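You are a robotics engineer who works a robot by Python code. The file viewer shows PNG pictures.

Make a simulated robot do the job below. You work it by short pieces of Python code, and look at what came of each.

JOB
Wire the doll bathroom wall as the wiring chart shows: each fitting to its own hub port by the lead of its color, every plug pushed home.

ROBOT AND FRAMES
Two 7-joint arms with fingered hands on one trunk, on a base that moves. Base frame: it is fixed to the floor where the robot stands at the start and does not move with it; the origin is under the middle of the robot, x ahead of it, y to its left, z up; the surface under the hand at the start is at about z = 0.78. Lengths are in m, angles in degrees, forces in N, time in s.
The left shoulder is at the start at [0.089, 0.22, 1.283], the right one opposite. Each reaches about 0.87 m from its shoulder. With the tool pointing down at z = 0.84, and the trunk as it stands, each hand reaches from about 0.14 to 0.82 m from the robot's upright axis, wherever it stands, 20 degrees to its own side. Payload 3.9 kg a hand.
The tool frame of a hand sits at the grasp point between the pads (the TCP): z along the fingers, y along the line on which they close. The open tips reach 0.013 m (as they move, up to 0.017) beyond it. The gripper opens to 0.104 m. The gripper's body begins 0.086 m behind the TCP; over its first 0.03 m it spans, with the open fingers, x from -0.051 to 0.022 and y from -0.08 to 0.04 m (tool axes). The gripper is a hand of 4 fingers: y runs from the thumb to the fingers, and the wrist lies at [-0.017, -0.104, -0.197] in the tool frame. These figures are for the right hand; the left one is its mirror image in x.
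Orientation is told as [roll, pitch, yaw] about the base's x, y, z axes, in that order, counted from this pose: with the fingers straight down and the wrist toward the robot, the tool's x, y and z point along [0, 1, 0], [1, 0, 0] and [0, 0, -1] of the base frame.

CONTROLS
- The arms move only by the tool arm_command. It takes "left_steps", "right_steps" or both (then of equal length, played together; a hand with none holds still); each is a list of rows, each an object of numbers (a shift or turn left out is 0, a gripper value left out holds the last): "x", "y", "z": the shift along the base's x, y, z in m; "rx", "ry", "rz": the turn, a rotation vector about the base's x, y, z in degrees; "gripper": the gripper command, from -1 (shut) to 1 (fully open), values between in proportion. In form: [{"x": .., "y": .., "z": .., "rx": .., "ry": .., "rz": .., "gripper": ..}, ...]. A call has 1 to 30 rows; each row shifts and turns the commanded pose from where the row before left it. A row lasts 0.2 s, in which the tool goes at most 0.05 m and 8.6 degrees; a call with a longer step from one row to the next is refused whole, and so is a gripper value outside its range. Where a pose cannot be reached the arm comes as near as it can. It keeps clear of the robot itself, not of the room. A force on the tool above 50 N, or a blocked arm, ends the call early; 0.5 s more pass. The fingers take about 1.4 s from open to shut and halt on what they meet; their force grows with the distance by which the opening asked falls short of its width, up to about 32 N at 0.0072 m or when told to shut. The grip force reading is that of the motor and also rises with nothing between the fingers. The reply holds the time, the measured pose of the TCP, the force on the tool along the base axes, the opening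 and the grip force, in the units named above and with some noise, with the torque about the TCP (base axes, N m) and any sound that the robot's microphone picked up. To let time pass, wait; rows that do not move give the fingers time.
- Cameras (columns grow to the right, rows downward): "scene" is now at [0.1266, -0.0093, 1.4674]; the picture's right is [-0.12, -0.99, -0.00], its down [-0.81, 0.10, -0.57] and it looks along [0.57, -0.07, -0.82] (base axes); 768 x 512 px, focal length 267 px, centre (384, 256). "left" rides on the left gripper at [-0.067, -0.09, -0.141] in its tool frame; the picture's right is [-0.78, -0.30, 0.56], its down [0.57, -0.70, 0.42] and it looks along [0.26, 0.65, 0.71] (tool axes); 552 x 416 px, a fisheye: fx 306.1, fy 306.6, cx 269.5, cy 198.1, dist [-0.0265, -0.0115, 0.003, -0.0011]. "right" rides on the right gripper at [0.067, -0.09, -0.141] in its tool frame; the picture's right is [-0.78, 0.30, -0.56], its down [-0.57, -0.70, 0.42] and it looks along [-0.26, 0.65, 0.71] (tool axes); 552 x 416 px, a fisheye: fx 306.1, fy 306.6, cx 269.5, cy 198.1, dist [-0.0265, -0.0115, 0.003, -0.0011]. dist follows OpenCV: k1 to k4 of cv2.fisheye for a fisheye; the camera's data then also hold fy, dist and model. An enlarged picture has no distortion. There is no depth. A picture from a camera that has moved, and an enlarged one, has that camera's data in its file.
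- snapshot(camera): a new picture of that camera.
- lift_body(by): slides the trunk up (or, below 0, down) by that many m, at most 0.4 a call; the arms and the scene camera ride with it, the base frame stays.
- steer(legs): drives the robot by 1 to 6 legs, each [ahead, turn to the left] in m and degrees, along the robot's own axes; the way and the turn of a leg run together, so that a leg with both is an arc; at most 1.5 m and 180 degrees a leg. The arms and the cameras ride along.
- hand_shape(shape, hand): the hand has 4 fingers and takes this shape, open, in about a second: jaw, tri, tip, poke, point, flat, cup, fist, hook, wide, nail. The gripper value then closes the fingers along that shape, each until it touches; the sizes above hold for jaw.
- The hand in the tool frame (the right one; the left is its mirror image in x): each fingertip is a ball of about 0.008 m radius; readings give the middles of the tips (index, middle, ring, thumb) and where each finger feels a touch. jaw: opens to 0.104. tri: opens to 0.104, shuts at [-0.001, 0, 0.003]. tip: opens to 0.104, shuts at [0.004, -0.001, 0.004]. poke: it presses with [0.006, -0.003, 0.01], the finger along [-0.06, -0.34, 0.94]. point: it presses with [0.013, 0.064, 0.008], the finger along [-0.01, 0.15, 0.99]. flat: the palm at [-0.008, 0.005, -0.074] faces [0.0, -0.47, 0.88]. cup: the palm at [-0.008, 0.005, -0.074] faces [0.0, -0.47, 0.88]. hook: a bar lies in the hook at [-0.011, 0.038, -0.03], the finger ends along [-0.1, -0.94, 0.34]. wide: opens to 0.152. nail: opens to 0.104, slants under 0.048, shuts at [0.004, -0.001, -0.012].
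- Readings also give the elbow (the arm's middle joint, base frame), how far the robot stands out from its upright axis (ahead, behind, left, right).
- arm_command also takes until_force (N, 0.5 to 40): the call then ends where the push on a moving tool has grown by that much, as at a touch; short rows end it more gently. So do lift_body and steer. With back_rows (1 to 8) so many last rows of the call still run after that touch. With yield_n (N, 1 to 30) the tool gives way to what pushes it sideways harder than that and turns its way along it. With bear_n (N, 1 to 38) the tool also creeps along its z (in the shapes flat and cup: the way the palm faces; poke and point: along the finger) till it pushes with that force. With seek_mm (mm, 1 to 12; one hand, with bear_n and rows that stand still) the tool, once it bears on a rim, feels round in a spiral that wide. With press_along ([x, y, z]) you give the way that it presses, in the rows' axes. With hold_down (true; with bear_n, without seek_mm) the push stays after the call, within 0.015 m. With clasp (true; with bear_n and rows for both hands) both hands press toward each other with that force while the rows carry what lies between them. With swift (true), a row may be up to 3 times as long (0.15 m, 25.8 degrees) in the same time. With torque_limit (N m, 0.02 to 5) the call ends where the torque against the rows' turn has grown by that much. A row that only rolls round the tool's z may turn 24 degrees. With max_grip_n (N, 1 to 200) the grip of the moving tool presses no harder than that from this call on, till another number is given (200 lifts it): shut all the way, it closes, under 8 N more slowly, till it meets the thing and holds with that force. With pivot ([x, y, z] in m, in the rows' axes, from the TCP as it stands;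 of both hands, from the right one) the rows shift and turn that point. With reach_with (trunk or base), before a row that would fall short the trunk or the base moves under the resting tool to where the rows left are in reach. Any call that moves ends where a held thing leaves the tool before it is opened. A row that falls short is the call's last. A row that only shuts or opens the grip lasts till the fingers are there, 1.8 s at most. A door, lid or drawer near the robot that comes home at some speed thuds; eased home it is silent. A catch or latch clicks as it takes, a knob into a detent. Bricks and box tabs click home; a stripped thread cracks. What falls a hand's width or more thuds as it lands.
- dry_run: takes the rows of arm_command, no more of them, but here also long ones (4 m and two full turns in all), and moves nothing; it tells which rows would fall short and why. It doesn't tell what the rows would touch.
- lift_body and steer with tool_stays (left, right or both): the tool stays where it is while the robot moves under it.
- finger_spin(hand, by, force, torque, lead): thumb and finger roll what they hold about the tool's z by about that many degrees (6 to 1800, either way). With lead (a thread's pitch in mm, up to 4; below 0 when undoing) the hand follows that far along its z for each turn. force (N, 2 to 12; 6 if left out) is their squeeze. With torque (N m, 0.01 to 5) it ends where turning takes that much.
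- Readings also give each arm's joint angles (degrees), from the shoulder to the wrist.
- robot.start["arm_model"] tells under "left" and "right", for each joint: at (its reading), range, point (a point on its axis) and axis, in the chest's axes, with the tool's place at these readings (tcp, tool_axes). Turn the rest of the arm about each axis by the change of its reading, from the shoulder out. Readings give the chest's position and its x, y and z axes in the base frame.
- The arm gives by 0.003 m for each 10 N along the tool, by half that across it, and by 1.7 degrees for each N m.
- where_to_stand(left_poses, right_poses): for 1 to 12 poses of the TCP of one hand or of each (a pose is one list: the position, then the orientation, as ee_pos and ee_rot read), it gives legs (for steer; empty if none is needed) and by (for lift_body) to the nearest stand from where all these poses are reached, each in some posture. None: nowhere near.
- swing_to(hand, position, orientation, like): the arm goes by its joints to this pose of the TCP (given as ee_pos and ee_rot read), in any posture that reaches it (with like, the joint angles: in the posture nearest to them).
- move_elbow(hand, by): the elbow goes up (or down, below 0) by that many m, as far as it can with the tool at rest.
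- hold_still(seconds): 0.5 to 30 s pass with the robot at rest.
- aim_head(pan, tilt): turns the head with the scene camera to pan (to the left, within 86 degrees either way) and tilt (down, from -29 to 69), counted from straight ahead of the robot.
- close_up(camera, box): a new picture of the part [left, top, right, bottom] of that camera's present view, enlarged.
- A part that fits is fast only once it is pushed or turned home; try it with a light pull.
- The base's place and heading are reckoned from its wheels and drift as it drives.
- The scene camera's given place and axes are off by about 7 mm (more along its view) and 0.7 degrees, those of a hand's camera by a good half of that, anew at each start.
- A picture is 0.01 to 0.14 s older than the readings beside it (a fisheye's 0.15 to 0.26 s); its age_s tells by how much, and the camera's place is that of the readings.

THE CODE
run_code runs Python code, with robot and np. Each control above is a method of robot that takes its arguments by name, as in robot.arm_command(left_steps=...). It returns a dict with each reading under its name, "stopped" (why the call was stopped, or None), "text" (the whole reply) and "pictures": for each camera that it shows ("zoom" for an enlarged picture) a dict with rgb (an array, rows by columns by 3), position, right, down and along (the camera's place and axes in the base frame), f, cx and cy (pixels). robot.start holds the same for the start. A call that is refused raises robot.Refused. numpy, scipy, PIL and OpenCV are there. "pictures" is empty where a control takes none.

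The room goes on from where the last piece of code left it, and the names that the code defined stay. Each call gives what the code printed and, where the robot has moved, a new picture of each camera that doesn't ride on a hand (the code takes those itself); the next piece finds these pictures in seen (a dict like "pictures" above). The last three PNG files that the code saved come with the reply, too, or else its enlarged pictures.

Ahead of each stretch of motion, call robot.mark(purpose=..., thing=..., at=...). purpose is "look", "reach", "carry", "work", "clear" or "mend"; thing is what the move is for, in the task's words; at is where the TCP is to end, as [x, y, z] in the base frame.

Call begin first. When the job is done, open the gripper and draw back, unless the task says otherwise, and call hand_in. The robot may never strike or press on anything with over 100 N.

Request:
begin()

```text
The code runs in /workdir/runs/start0.
t: 0.0
left_ee_pos: [0.5134, 0.0861, 1.2452]
left_ee_rot: [-0.1, 0.0, 0.0]
left_ft_force: [-0.3, -0.6, -1.8]
left_wrist_torque: [0.02, 0.02, 0.01]
left_opening: 0.1041
left_grip_force: 0.1
left_shape: jaw
left_fingertips: [[-0.0119, 0.0596, 0.0025], [0.0115, 0.0598, 0.004], [0.035, 0.0594, -0.0006], [-0.0003, -0.06, 0.0017]]
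left_joint angles: [64.2, 50.0, -34.0, 128.6, 58.5, -111.1, 71.2]
left_elbow: [0.3264, 0.383, 1.2414]
right_ee_pos: [0.4882, -0.3606, 1.1966]
right_ee_rot: [-0.1, 0.0, -0.1]
right_ft_force: [-0.6, -0.6, 0.3]
right_wrist_torque: [0.02, 0.02, -0.01]
right_opening: 0.1036
right_grip_force: 0.0
right_shape: jaw
right_fingertips: [[0.0127, 0.0581, 0.0024], [-0.0112, 0.06, 0.0039], [-0.0347, 0.059, -0.0003], [0.0, -0.0597, 0.0006]]
right_joint angles: [-10.4, 93.5, 29.1, 109.1, -91.6, 71.6, -161.1]
right_elbow: [0.0818, -0.5118, 1.2981]
trunk travel left (down, up): [-0.725, 0.215]
robot x, y, heading: [-0.0022, -0.0009, 0.2]
stands out: [0.592, 0.235, 0.458, 0.575]
chest position: [-0.0002, -0.0004, 1.2715]
chest axes: [[1.0, 0.0, -0.0002], [0.0, 1.0, 0.0001], [0.0002, -0.0001, 1.0]]
head pan, tilt: [-6.9, 54.9]
at 0 s; pictures: scene
```

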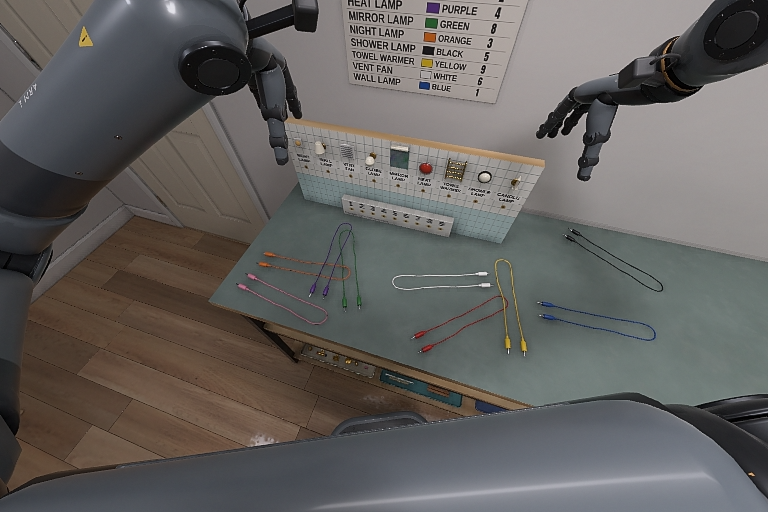

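```python
from PIL import Image
import json
print(robot.start.keys())
for k,v in robot.start.items():
    if k not in('pictures','text'): print(k, v)
for k,v in robot.start['pictures'].items():
    print(k,{a:b for a,b in v.items() if a!='rgb'})
r=robot.close_up(camera='scene',box=[270,100,560,260])
print(r['text'])
r=robot.close_up(camera='scene',box=[330,0,540,120])
r=robot.close_up(camera='scene',box=[220,200,450,370])
```

```text
dict_keys(['stopped', 'text', 't', 'left_ee_pos', 'left_ee_rot', 'left_ft_force', 'left_wrist_torque', 'left_opening', 'left_grip_force', 'left_shape', 'left_fingertips', 'left_joint angles', 'left_elbow', 'right_ee_pos', 'right_ee_rot', 'right_ft_force', 'right_wrist_torque', 'right_opening', 'right_grip_force', 'right_shape', 'right_fingertips', 'right_joint angles', 'right_elbow', 'trunk travel left (down, up)', 'robot x, y, heading', 'stands out', 'chest position', 'chest axes', 'head pan, tilt', 'pictures', 'arm_model'])
stopped None
t 0.0
left_ee_pos [0.5134, 0.0861, 1.2452]
left_ee_rot [-0.1, 0.0, 0.0]
left_ft_force [-0.3, -0.6, -1.8]
left_wrist_torque [0.02, 0.02, 0.01]
left_opening 0.1041
left_grip_force 0.1
left_shape jaw
left_fingertips [[-0.0119, 0.0596, 0.0025], [0.0115, 0.0598, 0.004], [0.035, 0.0594, -0.0006], [-0.0003, -0.06, 0.0017]]
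left_joint angles [64.2, 50.0, -34.0, 128.6, 58.5, -111.1, 71.2]
left_elbow [0.3264, 0.383, 1.2414]
right_ee_pos [0.4882, -0.3606, 1.1966]
right_ee_rot [-0.1, 0.0, -0.1]
right_ft_force [-0.6, -0.6, 0.3]
right_wrist_torque [0.02, 0.02, -0.01]
right_opening 0.1036
right_grip_force 0.0
right_shape jaw
right_fingertips [[0.0127, 0.0581, 0.0024], [-0.0112, 0.06, 0.0039], [-0.0347, 0.059, -0.0003], [0.0, -0.0597, 0.0006]]
right_joint angles [-10.4, 93.5, 29.1, 109.1, -91.6, 71.6, -161.1]
right_elbow [0.0818, -0.5118, 1.2981]
trunk travel left (down, up) [-0.725, 0.215]
robot x, y, heading [-0.0022, -0.0009, 0.2]
stands out [0.592, 0.235, 0.458, 0.575]
chest position [-0.0002, -0.0004, 1.2715]
chest axes [[1.0, 0.0, -0.0002], [0.0, 1.0, 0.0001], [0.0002, -0.0001, 1.0]]
head pan, tilt [-6.9, 54.9]
arm_model {'left': {'at': [64.24, 50.01, -33.95, 128.6, 58.48, -111.15, 71.22], 'range': [[-66.0, 170.0], [-23.0, 147.0], [-147.0, 147.0], [2.0, 144.0], [-164.0, 164.0], [-115.0, 115.0], [-172.0, 172.0]], 'point': [[0.0698, 0.1537, 0.0001], [0.0883, 0.2197, 0.0112], [0.154, 0.274, -0.0052], [0.326, 0.3819, -0.03], [0.3579, 0.2885, 0.0251], [0.4097, 0.1037, 0.1689], [0.4428, 0.1036, 0.1249]], 'axis': [[0.0, -0.9554, -0.2954], [0.4345, -0.2661, 0.8605], [-0.7569, -0.6257, 0.1887], [0.1623, -0.4596, -0.8732], [-0.0226, 0.8829, -0.469], [-0.7561, -0.322, -0.5698], [-0.6019, 0.0002, 0.7986]], 'slides': [False, False, False, False, False, False, False], 'tcp': [0.5141, 0.0868, -0.0277], 'tool_axes': [[0.0, 1.0, -0.0002], [1.0, 0.0, 0.0001], [0.0001, -0.0002, -1.0]]}, 'right': {'at': [-10.36, 93.5, 29.07, 109.08, -91.62, 71.62, -161.09], 'range': [[-66.0, 170.0], [-23.0, 147.0], [-147.0, 147.0], [2.0, 144.0], [-164.0, 164.0], [-115.0, 115.0], [-172.0, 172.0]], 'point': [[0.0698, -0.1534, 0.0001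], [0.0661, -0.2228, 0.0004], [0.0624, -0.3093, 0.006], [0.0819, -0.5117, 0.0289], [0.1888, -0.5064, 0.0654], [0.383, -0.3768, 0.1203], [0.4161, -0.3768, 0.0763]], 'axis': [[0.0, -0.9553, 0.2956], [-0.9837, 0.0532, 0.1716], [-0.0426, -0.997, 0.0648], [-0.3254, 0.0752, 0.9426], [0.9066, 0.3079, 0.2885], [-0.2592, 0.946, -0.195], [0.6019, 0.0003, -0.7986]], 'slides': [False, False, False, False, False, False, False], 'tcp': [0.4874, -0.3599, -0.0763], 'tool_axes': [[-0.0004, 1.0, 0.0001], [1.0, 0.0004, 0.0001], [0.0001, 0.0001, -1.0]]}}
scene {'position': array([ 0.1266, -0.0093,  1.4674]), 'right': array([-1.196e-01, -9.928e-01, -1.000e-04]), 'down': array([-0.8123,  0.0979, -0.5749]), 'along': array([ 0.5708, -0.0687, -0.8182]), 'f': 267.3, 'cx': 384.0, 'cy': 256.0, 'age_s': 0.129}
right {'position': array([ 0.3992, -0.2946,  1.3364]), 'right': array([ 0.297 , -0.7758,  0.5566]), 'down': array([-0.7015, -0.5728, -0.4241]), 'along': array([ 0.6478, -0.2645, -0.7143]), 'f': 306.1, 'cx': 269.5, 'cy': 198.1, 'fy': 306.6, 'dist': array([-0.0265, -0.0115,  0.003 , -0.0011]), 'model': 'fisheye', 'age_s': 0.224}
left {'position': array([0.4227, 0.0203, 1.3853]), 'right': array([-0.2945, -0.7753, -0.5588]), 'down': array([-0.7022,  0.5722, -0.4238]), 'along': array([ 0.6483,  0.2675, -0.7128]), 'f': 306.1, 'cx': 269.5, 'cy': 198.1, 'fy': 306.6, 'dist': array([-0.0265, -0.0115,  0.003 , -0.0011]), 'model': 'fisheye', 'age_s': 0.238}
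2.65 times; it has an f, cx and cy of its own
at 0 s; pictures: 002_zoom.png, 003_zoom.png, 004_zoom.png
```

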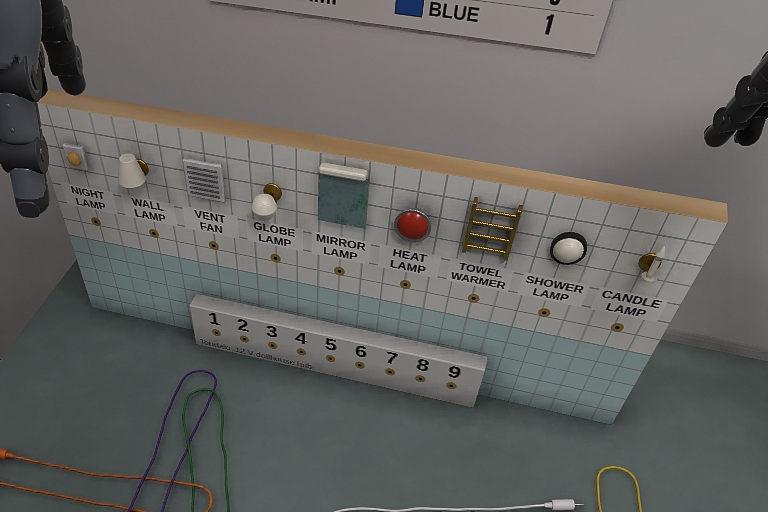

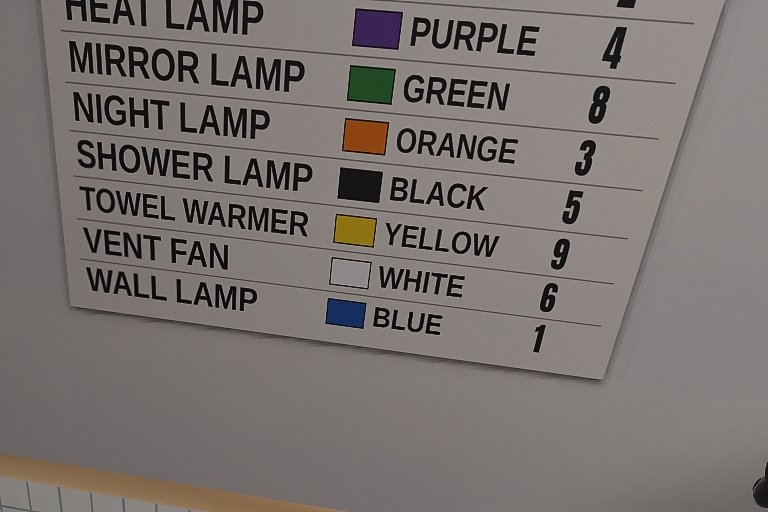

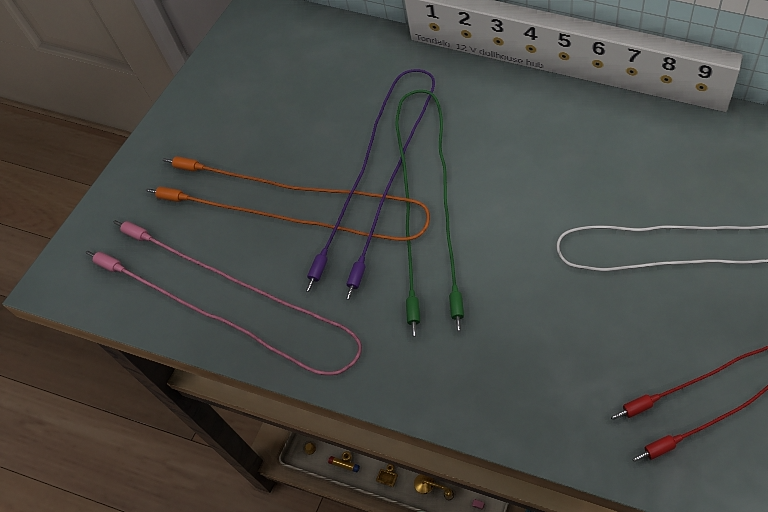

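```python
import cv2, os
def save(img,name,scale=1):
    im=Image.fromarray(np.asarray(img).astype(np.uint8))
    if scale!=1: im=im.resize((int(im.width*scale),int(im.height*scale)),Image.LANCZOS)
    im.save(name)
S0=robot.start['pictures']
save(S0['left']['rgb'],'l.png',1.5); save(S0['right']['rgb'],'r.png',1.5)
```

```text
at 0 s; pictures: l.png, r.png
```

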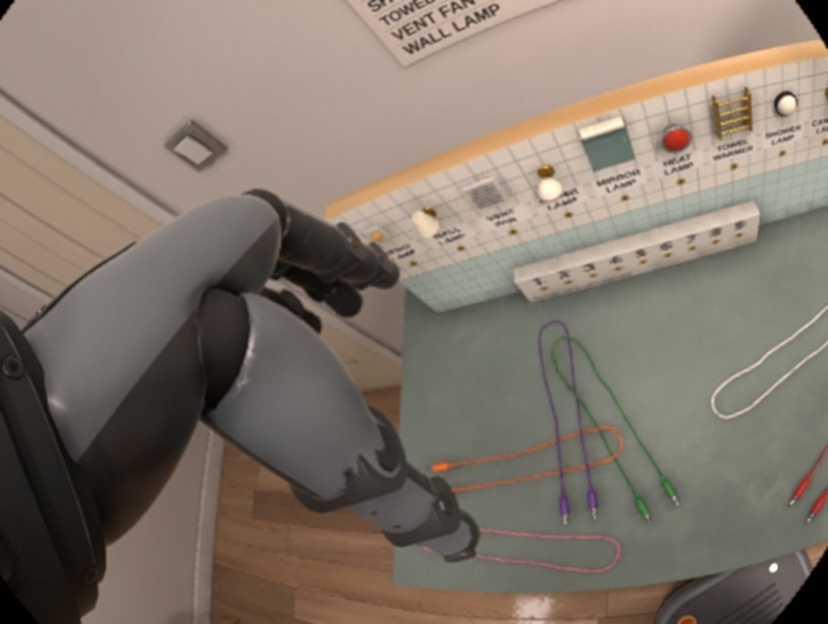

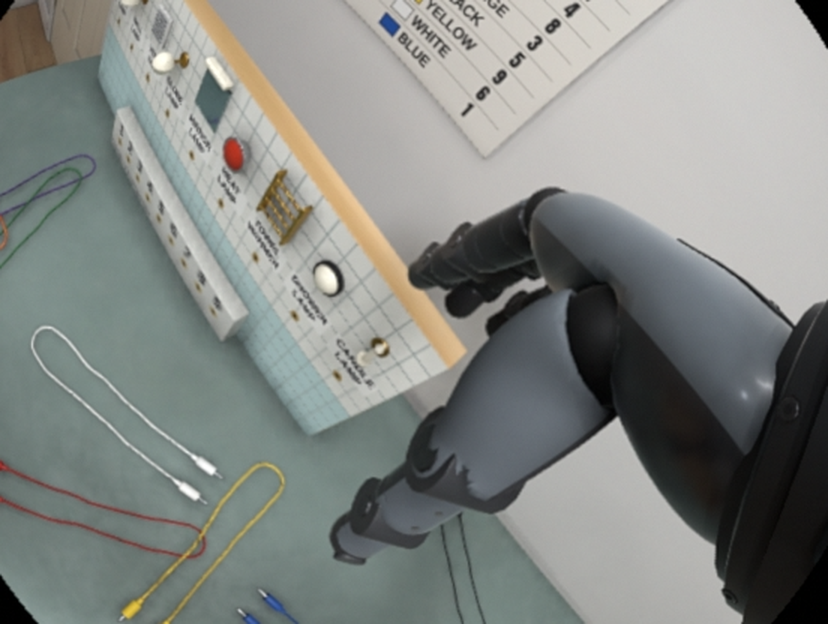

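```python
zooms={}
def zoom(name,box,cam='scene'):
    r=robot.close_up(camera=cam,box=[int(b) for b in box]); zooms[name]=r['pictures']['zoom']; return zooms[name]
# keep high-res records of the present view before the head moves
H0=robot.snapshot(camera='scene')['pictures']['scene']
tiles0=[]
for x0 in range(210,690,110):
    for y0 in range(110,390,70):
        tiles0.append(zoom(f't0_{x0}_{y0}',[x0,y0,x0+128,y0+85]))
robot.mark(purpose='look',thing='wiring chart',at=robot.start['right_ee_pos'])
r=robot.aim_head(pan=-6.9,tilt=28)
print(r['text'])
H1=robot.snapshot(camera='scene')['pictures']['scene']
z=zoom('chart',[300,20,570,250])
save(z['rgb'],'chart.png')
```

```text
Traceback (most recent call last):
  File "code3", line 10, in <module>
    tiles0.append(zoom(f't0_{x0}_{y0}',[x0,y0,x0+128,y0+85]))
                  ~~~~^^^^^^^^^^^^^^^^^^^^^^^^^^^^^^^^^^^^^^
  File "code3", line 4, in zoom
    r=robot.close_up(camera=cam,box=[int(b) for b in box]); zooms[name]=r['pictures']['zoom']; return zooms[name]
Refused: 778 is not a number from 0 to 768
at 0 s; pictures: 019_zoom.png, 020_zoom.png, 021_zoom.png
```

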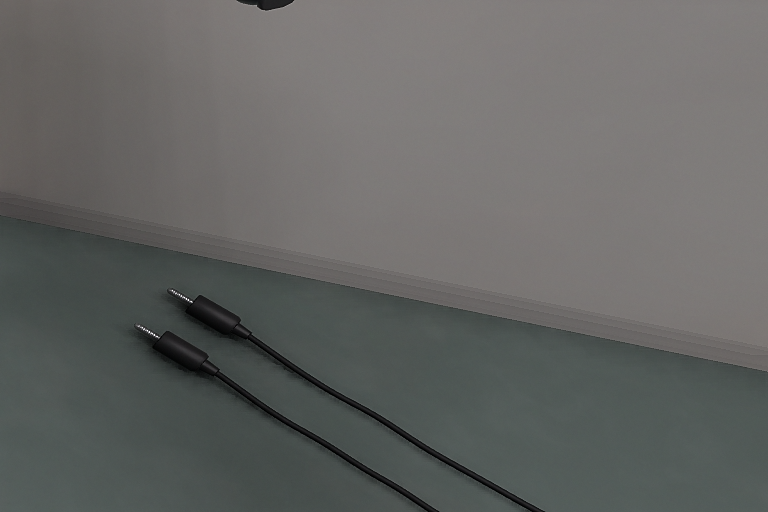

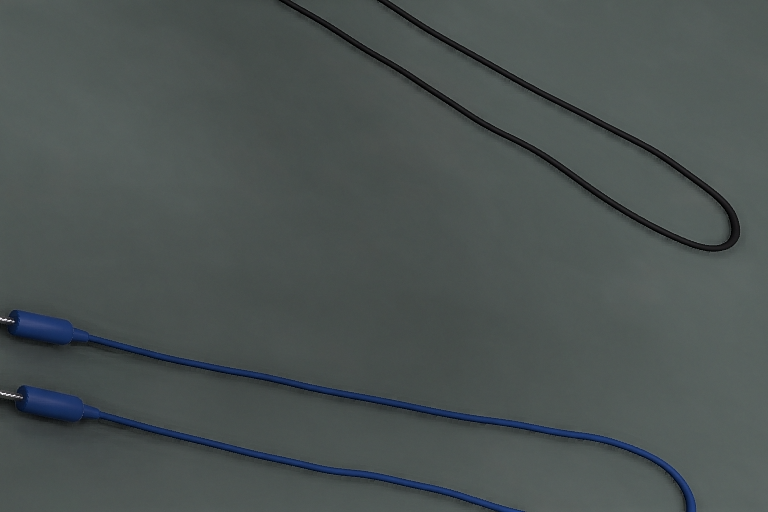

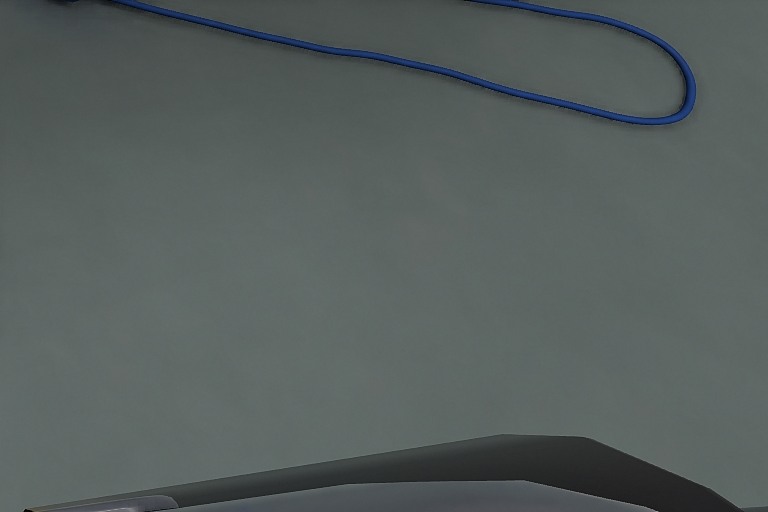

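```python
robot.mark(purpose='look',thing='wiring chart',at=robot.start['right_ee_pos'])
r=robot.aim_head(pan=-6.9,tilt=36)
print(r['text'])
H1=robot.snapshot(camera='scene')['pictures']['scene']
z=zoom('chart',[300,0,570,220])
save(z['rgb'],'chart.png')
```

```text
t: 1.2
left_ee_pos: [0.5134, 0.0861, 1.2452]
left_ee_rot: [-0.1, 0.0, 0.0]
left_ft_force: [-0.5, -0.1, 0.1]
left_wrist_torque: [0.0, 0.0, -0.01]
left_opening: 0.1041
left_grip_force: 0.1
left_shape: jaw
left_fingertips: [[-0.0119, 0.0596, 0.0025], [0.0115, 0.0598, 0.004], [0.035, 0.0594, -0.0006], [-0.0003, -0.06, 0.0017]]
left_joint angles: [64.2, 50.0, -34.0, 128.6, 58.5, -111.1, 71.2]
left_elbow: [0.3264, 0.383, 1.2414]
right_ee_pos: [0.4882, -0.3606, 1.1966]
right_ee_rot: [-0.1, 0.0, -0.1]
right_ft_force: [0.0, -0.9, 0.4]
right_wrist_torque: [0.0, 0.01, -0.02]
right_opening: 0.1036
right_grip_force: 0.1
right_shape: jaw
right_fingertips: [[0.0127, 0.0581, 0.0024], [-0.0112, 0.06, 0.0039], [-0.0347, 0.059, -0.0003], [0.0, -0.0597, 0.0006]]
right_joint angles: [-10.4, 93.5, 29.1, 109.1, -91.6, 71.6, -161.1]
right_elbow: [0.0818, -0.5118, 1.2981]
trunk travel left (down, up): [-0.725, 0.215]
robot x, y, heading: [-0.0022, -0.0009, 0.2]
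stands out: [0.592, 0.235, 0.458, 0.575]
chest position: [-0.0002, -0.0004, 1.2715]
chest axes: [[1.0, 0.0, -0.0001], [0.0, 1.0, 0.0001], [0.0001, -0.0001, 1.0]]
head pan, tilt: [-6.9, 35.9]
at 1 s; pictures: scene, chart.png
```

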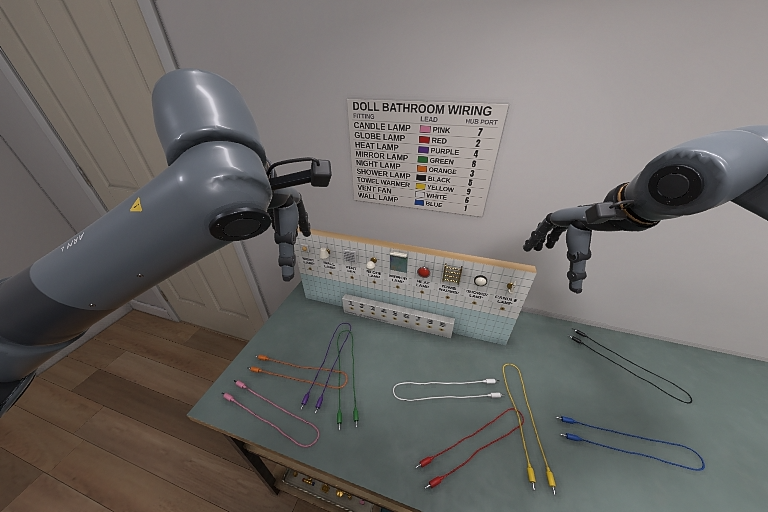

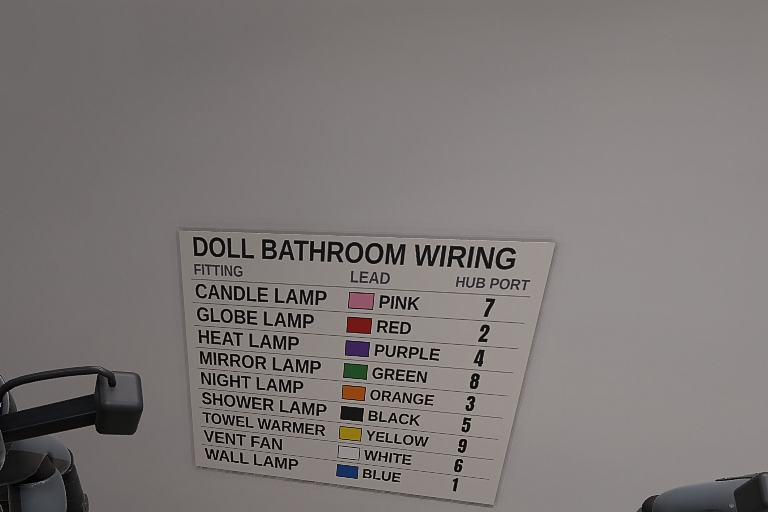

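```python
z=zoom('chart2',[340,90,520,220]); save(z['rgb'],'chart.png')
z=zoom('hub1',[335,280,463,365]); save(z['rgb'],'a.png')
z=zoom('fit1a',[290,225,418,310]); save(z['rgb'],'b.png')
z=zoom('fit1b',[410,240,538,325]); 
print({a:b for a,b in z.items() if a!='rgb'}, z['rgb'].shape)
```

```text
{'position': array([ 0.1437, -0.0114,  1.4959]), 'right': array([-1.196e-01, -9.928e-01, -1.000e-04]), 'down': array([-0.5827,  0.0703, -0.8096]), 'along': array([ 0.8038, -0.0968, -0.5869]), 'f': 1603.5, 'cx': -156.0, 'cy': 97.0, 'age_s': 0.113} (512, 768, 3)
at 1 s; pictures: chart.png, a.png, b.png
```

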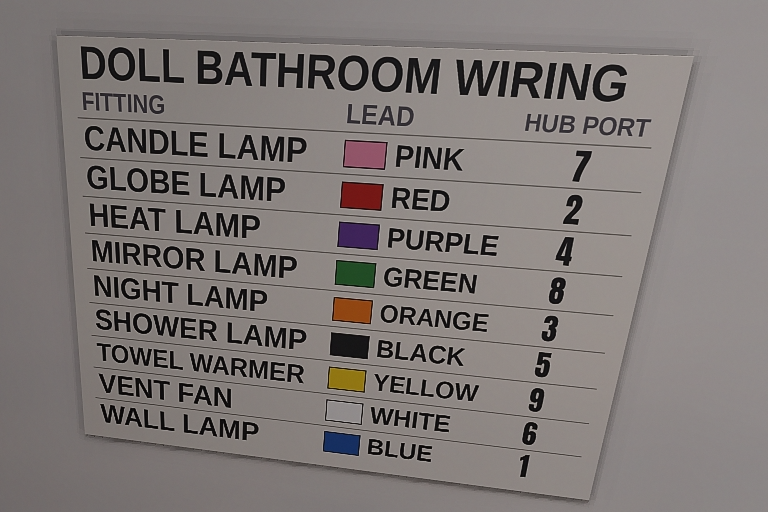

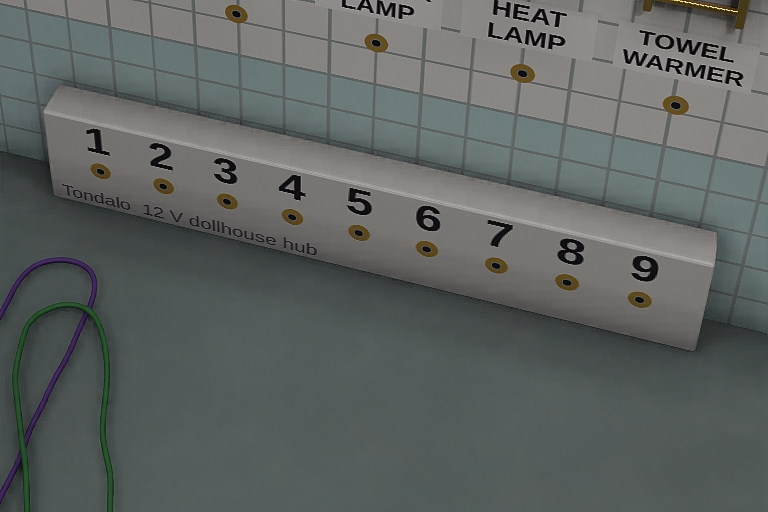

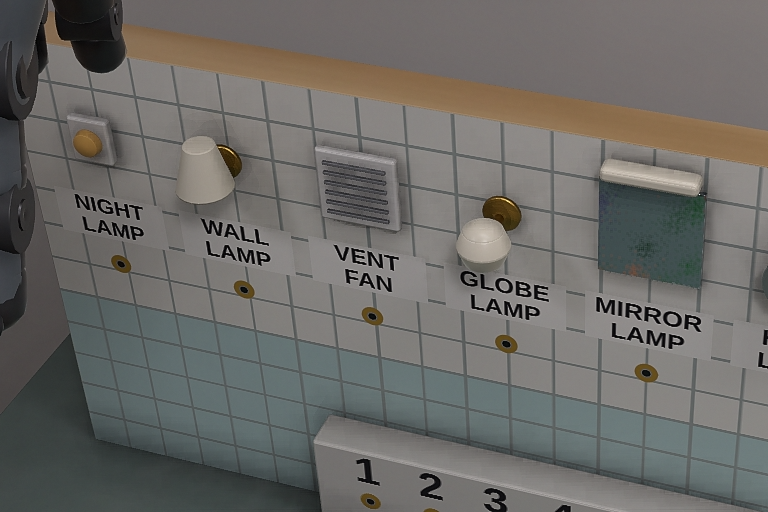

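```python
def ray(c,u,v):
    if c.get('model')=='fisheye':
        K=np.array([[c['f'],0,c['cx']],[0,c['fy'],c['cy']],[0,0,1.]])
        p=cv2.fisheye.undistortPoints(np.array([[[u,v]]],float),K,np.array(c['dist'],float))[0,0]
        x,y=p
    else:
        x=(u-c['cx'])/c['f']; y=(v-c['cy'])/c.get('fy',c['f'])
    d=x*np.array(c['right'])+y*np.array(c['down'])+np.array(c['along'])
    return np.array(c['position'],float), d/np.linalg.norm(d)
def proj(c,P):
    P=np.atleast_2d(P)-np.array(c['position'])
    Q=np.stack([P@np.array(c['right']),P@np.array(c['down']),P@np.array(c['along'])],1)
    if c.get('model')=='fisheye':
        r=np.hypot(Q[:,0],Q[:,1]); th=np.arctan2(r,Q[:,2]); k=c['dist']
        td=th*(1+k[0]*th**2+k[1]*th**4+k[2]*th**6+k[3]*th**8)
        return np.stack([c['cx']+c['f']*td*Q[:,0]/r,c['cy']+c['fy']*td*Q[:,1]/r],1)
    return np.stack([c['cx']+c['f']*Q[:,0]/Q[:,2],c['cy']+c.get('fy',c['f'])*Q[:,1]/Q[:,2]],1)
def onplane(c,u,v,z=0.78):
    o,d=ray(c,u,v); return o+d*(z-o[2])/d[2]
def tri(rays):
    A=np.zeros((3,3));b=np.zeros(3)
    for o,d in rays:
        M=np.eye(3)-np.outer(d,d);A+=M;b+=M@o
    p=np.linalg.solve(A,b)
    return p,[np.linalg.norm(np.cross(p-o,d)) for o,d in rays]
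def meta(c): return {a:b for a,b in c.items() if a!='rgb'}
z=zoom('L0a',[255,60,435,215],'left'); print(meta(z),z['rgb'].shape); save(z['rgb'],'a.png')
z=zoom('L0b',[385,50,552,200],'left'); print(meta(z),z['rgb'].shape); save(z['rgb'],'b.png')
z=zoom('R0a',[55,20,290,290],'right'); print(meta(z),z['rgb'].shape); save(z['rgb'],'c.png')
```

```text
{'position': array([0.4226, 0.0203, 1.3853]), 'right': array([-0.2945, -0.7753, -0.5587]), 'down': array([-0.7022,  0.5722, -0.4238]), 'along': array([ 0.6483,  0.2675, -0.7129]), 'f': 767.9, 'cx': 39.2, 'cy': 465.5, 'age_s': 0.223} (552, 552, 3)
{'position': array([0.4226, 0.0203, 1.3853]), 'right': array([-0.2945, -0.7753, -0.5587]), 'down': array([-0.7022,  0.5722, -0.4238]), 'along': array([ 0.6483,  0.2675, -0.7129]), 'f': 423.5, 'cx': -168.8, 'cy': 462.4, 'age_s': 0.223} (552, 552, 3)
{'position': array([ 0.3991, -0.2946,  1.3364]), 'right': array([ 0.297 , -0.7758,  0.5567]), 'down': array([-0.7014, -0.5729, -0.4241]), 'along': array([ 0.6479, -0.2645, -0.7143]), 'f': 438.3, 'cx': 489.6, 'cy': 382.2, 'age_s': 0.208} (552, 552, 3)
at 1 s; pictures: a.png, b.png, c.png
```

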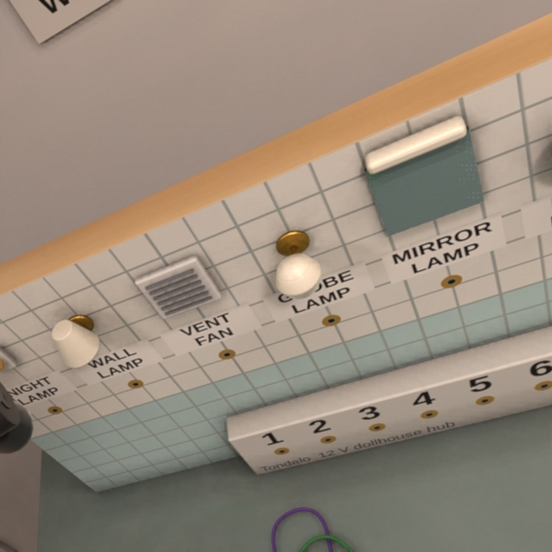

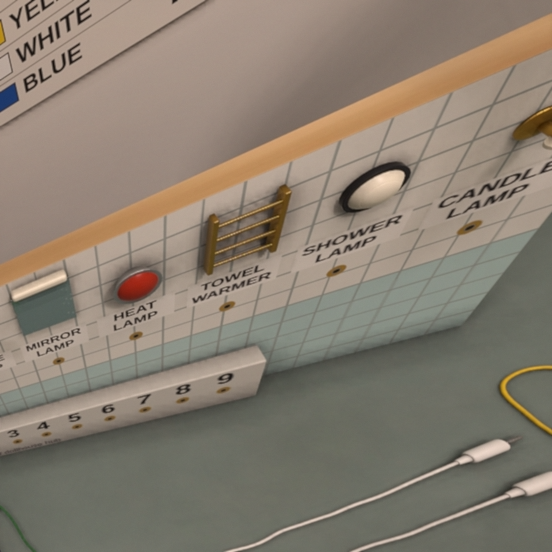

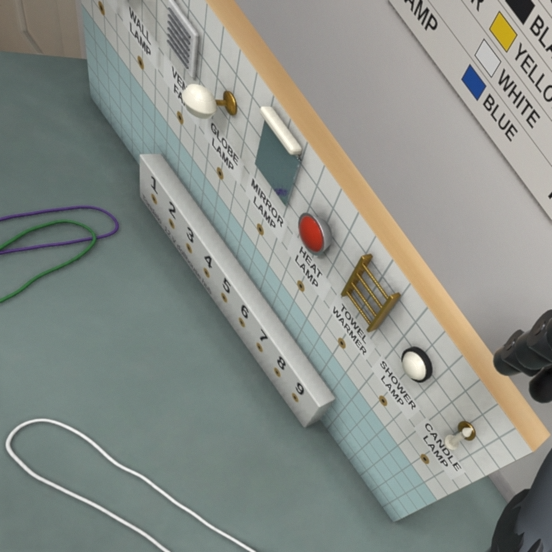

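```python
Z=zooms
p1,e=tri([ray(Z['hub1'],100,171),ray(Z['L0a'],282,451),ray(Z['R0a'],154,199)]);print(p1,e)
p9,e=tri([ray(Z['hub1'],639,300),ray(Z['L0b'],224,390),ray(Z['R0a'],294,395)]);print(p9,e)
f1,e=tri([ray(Z['fit1a'],121,264),ray(Z['L0a'],55,410),ray(Z['R0a'],102,8)]);print(f1,e)
f5,e=tri([ray(Z['fit1a'],646,372),ray(Z['L0a'],451,282),ray(Z['R0a'],260,229)]);print(f5,e)
f7,e=tri([ray(Z['hub1'],675,105),ray(Z['L0b'],227,306),ray(Z['R0a'],342,343)]);print(f7,e)
f9,e=tri([ray(Z['L0b'],470,227),ray(Z['R0a'],425,459)]);print(f9,e)
print(np.linalg.norm(p9-p1)/8,np.linalg.norm(f7-f1)/6)
for n,(u,v) in dict(cornerFL=(209,301),frontedge=(520,403),wallL=(304,199),wallR=(502,243)).items(): print(n,onplane(H0,u,v))
```

```text
[0.80191969 0.02551983 0.79639613] [np.float64(0.0028733580119049643), np.float64(0.0025215434279943468), np.float64(0.0022399562152188397)]
[ 0.67252255 -0.25910592  0.79982341] [np.float64(0.002092242612205687), np.float64(0.0017016225445184831), np.float64(0.0010330063658698717)]
[0.88920661 0.15849184 0.91775425] [np.float64(0.003201272019103044), np.float64(0.0033360854257142984), np.float64(0.001529905221404529)]
[ 0.75993753 -0.12757803  0.9190957 ] [np.float64(0.00272233139314428), np.float64(0.0019775868266819394), np.float64(0.0015378831553425412)]
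[ 0.69707439 -0.27101752  0.91777833] [np.float64(0.002306665226291264), np.float64(0.0013453422700394823), np.float64(0.0017101687223729535)]
[ 0.63503212 -0.41716014  0.91137089] [np.float64(0.0008962617990031364), np.float64(0.0008962617990029691)]
0.03908468119542462 0.07842070884351544
cornerFL [0.51154102 0.43981311 0.78      ]
frontedge [ 0.16491379 -0.32438817  0.78      ]
wallL [0.89724618 0.19581796 0.78      ]
wallR [ 0.61152826 -0.45441361  0.78      ]
at 1 s; pictures: none, as the robot has not moved
```

```python
z=zoom('t1',[510,190,630,300]); save(z['rgb'],'a.png')
z=zoom('t2',[200,300,330,400],'right'); save(z['rgb'],'b.png',1.4)
z=zoom('t3',[260,130,370,230],'right'); save(z['rgb'],'c.png',1.4)
```

```text
at 1 s; pictures: a.png, b.png, c.png
```

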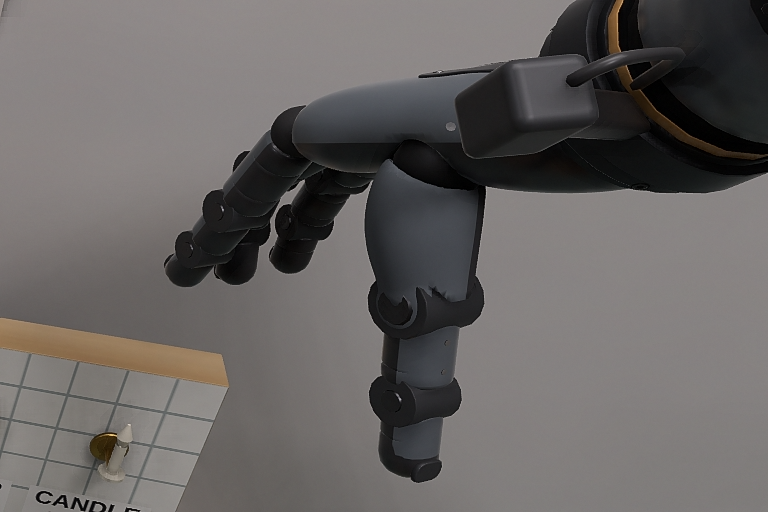

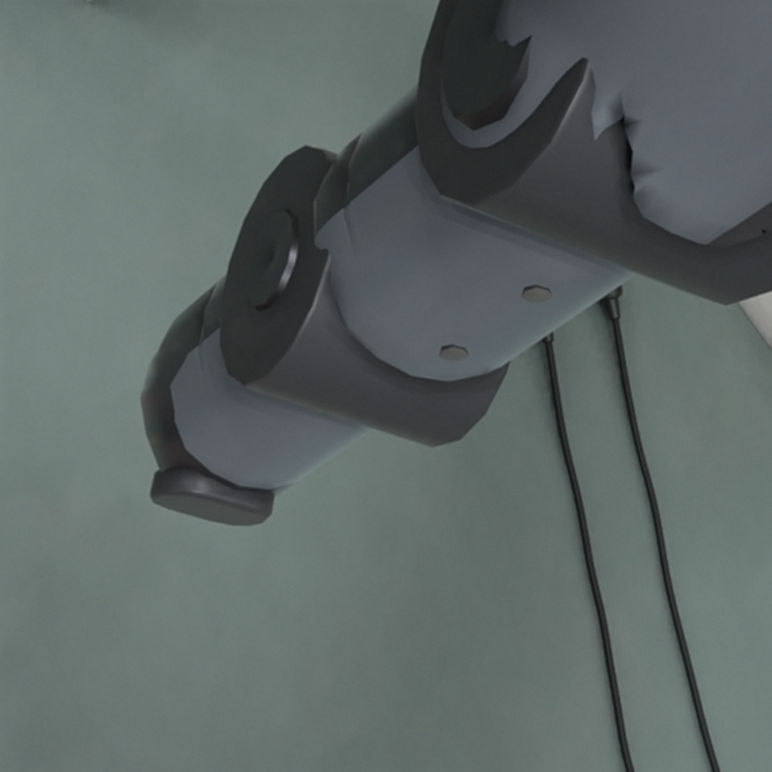

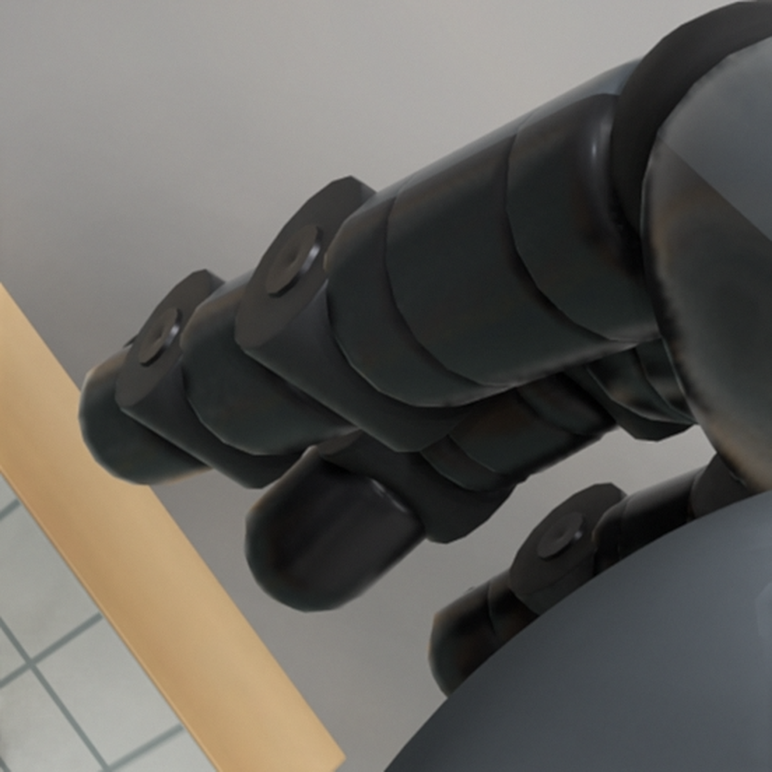

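```python
from scipy import ndimage as ndi
from scipy.spatial.transform import Rotation as Rot
from scipy.optimize import least_squares
np.set_printoptions(precision=4,suppress=True,linewidth=160)
def cur(cam): return robot.snapshot(camera=cam)['pictures'][cam]
def zoom_at(cam,P,half=None,base=None):
    c=base if base is not None else cur(cam)
    u,v=proj(c,P)[0]; H,W=c['rgb'].shape[:2]
    if cam=='scene': hw,hh=(64,42.67) if half is None else (half,half*2/3)
    else: hw=hh=(46 if half is None else half)
    l=np.clip(u-hw,0,W-2*hw); t=np.clip(v-hh,0,H-2*hh)
    return robot.close_up(camera=cam,box=[int(l),int(t),int(l+2*hw),int(round(t+2*hh))])['pictures']['zoom']
def brass(rgb):
    x=rgb.astype(float); R,G,B=x[...,0],x[...,1],x[...,2]
    return ((R+G)/2-B)/((R+G)/2+B+10)
def find_ring(c,P,win=None,thr=None):
    u,v=proj(c,P)[0]
    dist=np.linalg.norm(P-c['position']); 
    if win is None: win=int(c['f']*0.016/dist)+2
    H,W=c['rgb'].shape[:2]
    u0,v0=int(max(0,u-win)),int(max(0,v-win)); 
    sub=c['rgb'][v0:int(v+win),u0:int(u+win)]
    if sub.size==0: return None
    b=ndi.gaussian_filter(brass(sub),0.7)
    bg=np.median(b); t=(bg+np.percentile(b,99.5))/2 if thr is None else thr
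    m=b>t
    lab,n=ndi.label(m,np.ones((3,3)))
    if n==0: return None
    sz=ndi.sum(m,lab,range(1,n+1)); k=np.argmax(sz)+1
    ys,xs=np.nonzero(lab==k)
    hull=cv2.convexHull(np.stack([xs,ys],1).astype(np.int32))
    M=cv2.moments(hull)
    if M['m00']<4: return None
    return np.array([u0+M['m10']/M['m00'],v0+M['m01']/M['m00']]),M['m00']
tw=(p1-p9); tw[2]=0; tw/=np.linalg.norm(tw)
socks={}
for i in range(9):
    socks[f'h{i+1}']=p1+(p9-p1)*i/8
    socks[f'f{i+1}']=f5+tw*0.0784*(4-i)
obs=[];crops=[]
for cam in('scene','left','right'):
    b=cur(cam)
    for k,P in socks.items():
        u,v=proj(b,P)[0]
        if not(8<u<b['rgb'].shape[1]-8 and 8<v<b['rgb'].shape[0]-8): continue
        c=zoom_at(cam,P,base=b)
        f=find_ring(c,P)
        if f is None: print('none',cam,k);continue
        obs.append((cam,k,meta(c),f[0]))
        im=c['rgb'].copy(); uu,vv=f[0]
        cr=cv2.getRectSubPix(im,(41,41),(float(uu),float(vv))); cr=cv2.resize(cr,(82,82),interpolation=cv2.INTER_CUBIC); cv2.drawMarker(cr,(41,41),(255,0,0),cv2.MARKER_CROSS,6)
        cv2.putText(cr,cam[0]+k,(0,10),0,0.4,(0,0,255)); crops.append(cr)
while len(crops)%9: crops.append(np.zeros((82,82,3),np.uint8))
save(np.vstack([np.hstack(crops[i:i+9]) for i in range(0,len(crops),9)]),'a.png',1.3)
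print(len(obs), obs[0][2],obs[-1][2])
```

```text
53 {'position': array([ 0.1437, -0.0114,  1.4959]), 'right': array([-0.1196, -0.9928, -0.0001]), 'down': array([-0.5827,  0.0703, -0.8096]), 'along': array([ 0.8038, -0.0968, -0.5869]), 'f': 1591.1, 'cx': 580.5, 'cy': -59.5, 'age_s': 0.113} {'position': array([ 0.3991, -0.2946,  1.3364]), 'right': array([ 0.297 , -0.7758,  0.5567]), 'down': array([-0.7014, -0.5729, -0.4241]), 'along': array([ 0.6479, -0.2645, -0.7143]), 'f': 1701.8, 'cx': 548.0, 'cy': -32.9, 'age_s': 0.208}
at 1 s; pictures: a.png
```

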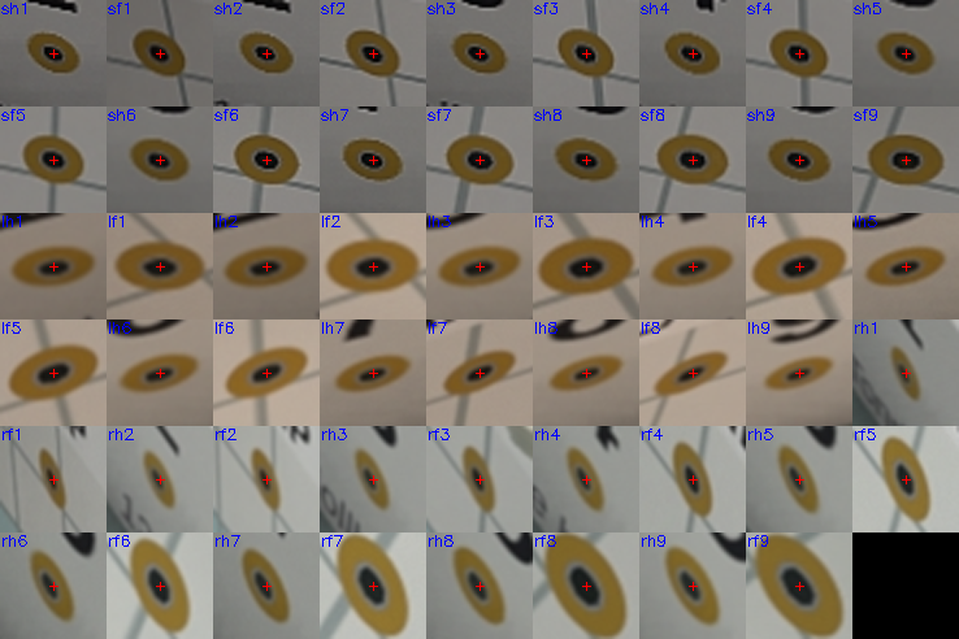

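```python
for n,(u,v) in dict(a=(542,478),b=(428,475),c=(490,388)).items():
    z=zoom('pl'+n,[u-40,v-27,u+40,v+27]); save(z['rgb'],n+'.png'); print(meta(z))
```

```text
{'position': array([ 0.1437, -0.0114,  1.4959]), 'right': array([-0.1196, -0.9928, -0.0001]), 'down': array([-0.5827,  0.0703, -0.8096]), 'along': array([ 0.8038, -0.0968, -0.5869]), 'f': 2534.0, 'cx': -1114.1, 'cy': -1848.9, 'age_s': 0.113}
{'position': array([ 0.1437, -0.0114,  1.4959]), 'right': array([-0.1196, -0.9928, -0.0001]), 'down': array([-0.5827,  0.0703, -0.8096]), 'along': array([ 0.8038, -0.0968, -0.5869]), 'f': 2534.0, 'cx': -33.2, 'cy': -1820.4, 'age_s': 0.113}
{'position': array([ 0.1437, -0.0114,  1.4959]), 'right': array([-0.1196, -0.9928, -0.0001]), 'down': array([-0.5827,  0.0703, -0.8096]), 'along': array([ 0.8038, -0.0968, -0.5869]), 'f': 2534.0, 'cx': -621.0, 'cy': -995.6, 'age_s': 0.113}
at 1 s; pictures: a.png, b.png, c.png
```

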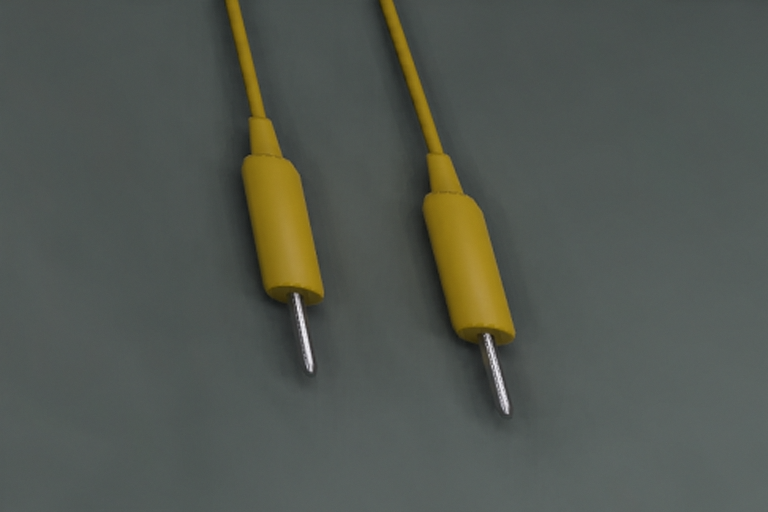

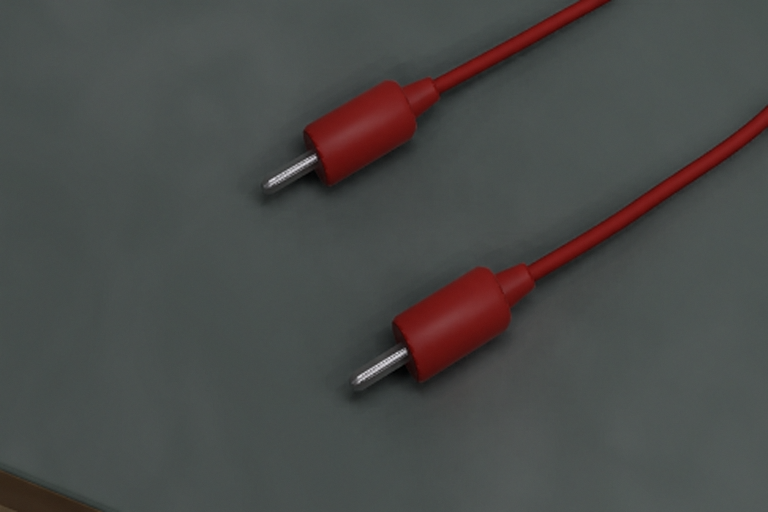

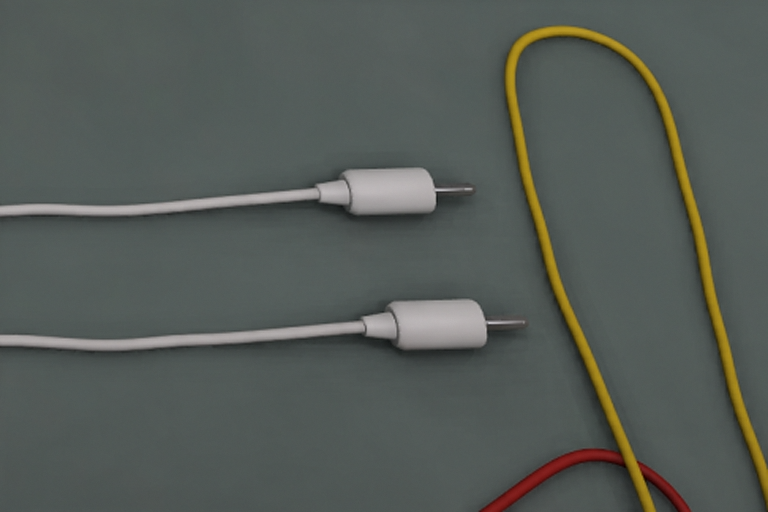

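```python
def corr(c,x):
    # x: 3 shifts (camera axes, m), 3 rotations (camera axes, rad)
    R=np.stack([c['right'],c['down'],c['along']],1).astype(float)
    U,_,Vt=np.linalg.svd(R); R=U@Vt
    R2=R@Rot.from_rotvec(x[3:6]).as_matrix()
    d=dict(c); d['position']=np.array(c['position'])+R@x[:3]; d['right'],d['down'],d['along']=R2[:,0],R2[:,1],R2[:,2]
    return d
def wall_pts(w):
    yaw,nf,sf,zf,df,nh,sh,zh,dh=w
    n=np.array([np.cos(yaw),np.sin(yaw),0]);t=np.array([-np.sin(yaw),np.cos(yaw),0]);up=np.array([0,0,1.])
    o={}
    for i in range(9):
        o[f'f{i+1}']=n*nf+t*(sf+df*(4-i))+up*zf
        o[f'h{i+1}']=n*nh+t*(sh+dh*(4-i))+up*zh
    return o,n,t
# add the first scene view's tiles
obs0=[]
for k,P in socks.items():
    best=None
    for c in tiles0:
        u,v=proj(c,P)[0]
        m=min(u,768-u,v,512-v)
        if m>32 and (best is None or m>best[0]): best=(m,c)
    if best:
        f=find_ring(best[1],P)
        if f is not None: obs0.append(('scene',k,meta(best[1]),f[0]))
print(len(obs0))
CI={'scene':0,'left':1,'right':2}
sig=np.array([[.004,.004,.007,.007,.007,.007],[.0025,.0025,.004,.004,.004,.004],[.0025,.0025,.004,.004,.004,.004]])
def res(x,O):
    pts,_,_=wall_pts(x[:9]); r=[]
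    for cam,k,c,uv in O:
        cc=corr(c,x[9+6*CI[cam]:15+6*CI[cam]])
        r+=list((proj(cc,pts[k])[0]-uv-0.5)/0.5)
    return np.concatenate([r,x[9:]/sig.ravel()])
x0=np.r_[np.radians(-24.4),0.745,0.198,0.918,0.0784,0.72,0.198,0.798,0.039,np.zeros(18)]
s=least_squares(res,x0,args=(obs+obs0,),x_scale=1e-3,loss='soft_l1')
print(np.degrees(s.x[0]),s.x[1:9]); print(s.x[9:].reshape(3,6))
rr=s.fun[:-18].reshape(-1,2)*0.5; print(np.sqrt((rr**2).mean()), np.abs(rr).max())
cov=np.linalg.inv(s.jac.T@s.jac); print(np.sqrt(np.diag(cov))[:9])
print([ (o[0][0]+o[1],np.round(r_,1).tolist()) for o,r_ in zip(obs+obs0,rr) if np.abs(r_).max()>0.7])
BA=s.x.copy()
```

```text
18
-24.086635509245642 [0.7328 0.1886 0.9322 0.0757 0.7092 0.1886 0.8144 0.0379]
[[ 0.0028  0.0065  0.0052  0.0053 -0.0028 -0.0002]
 [ 0.0008 -0.0018  0.002  -0.0007  0.0113  0.0025]
 [-0.0061 -0.0005 -0.0001  0.007   0.0003  0.0006]]
0.16375644771695905 0.5244677396340194
[0.0009 0.0049 0.0026 0.0047 0.0005 0.0049 0.0026 0.0055 0.0003]
[]
at 1 s; pictures: none, as the robot has not moved
```

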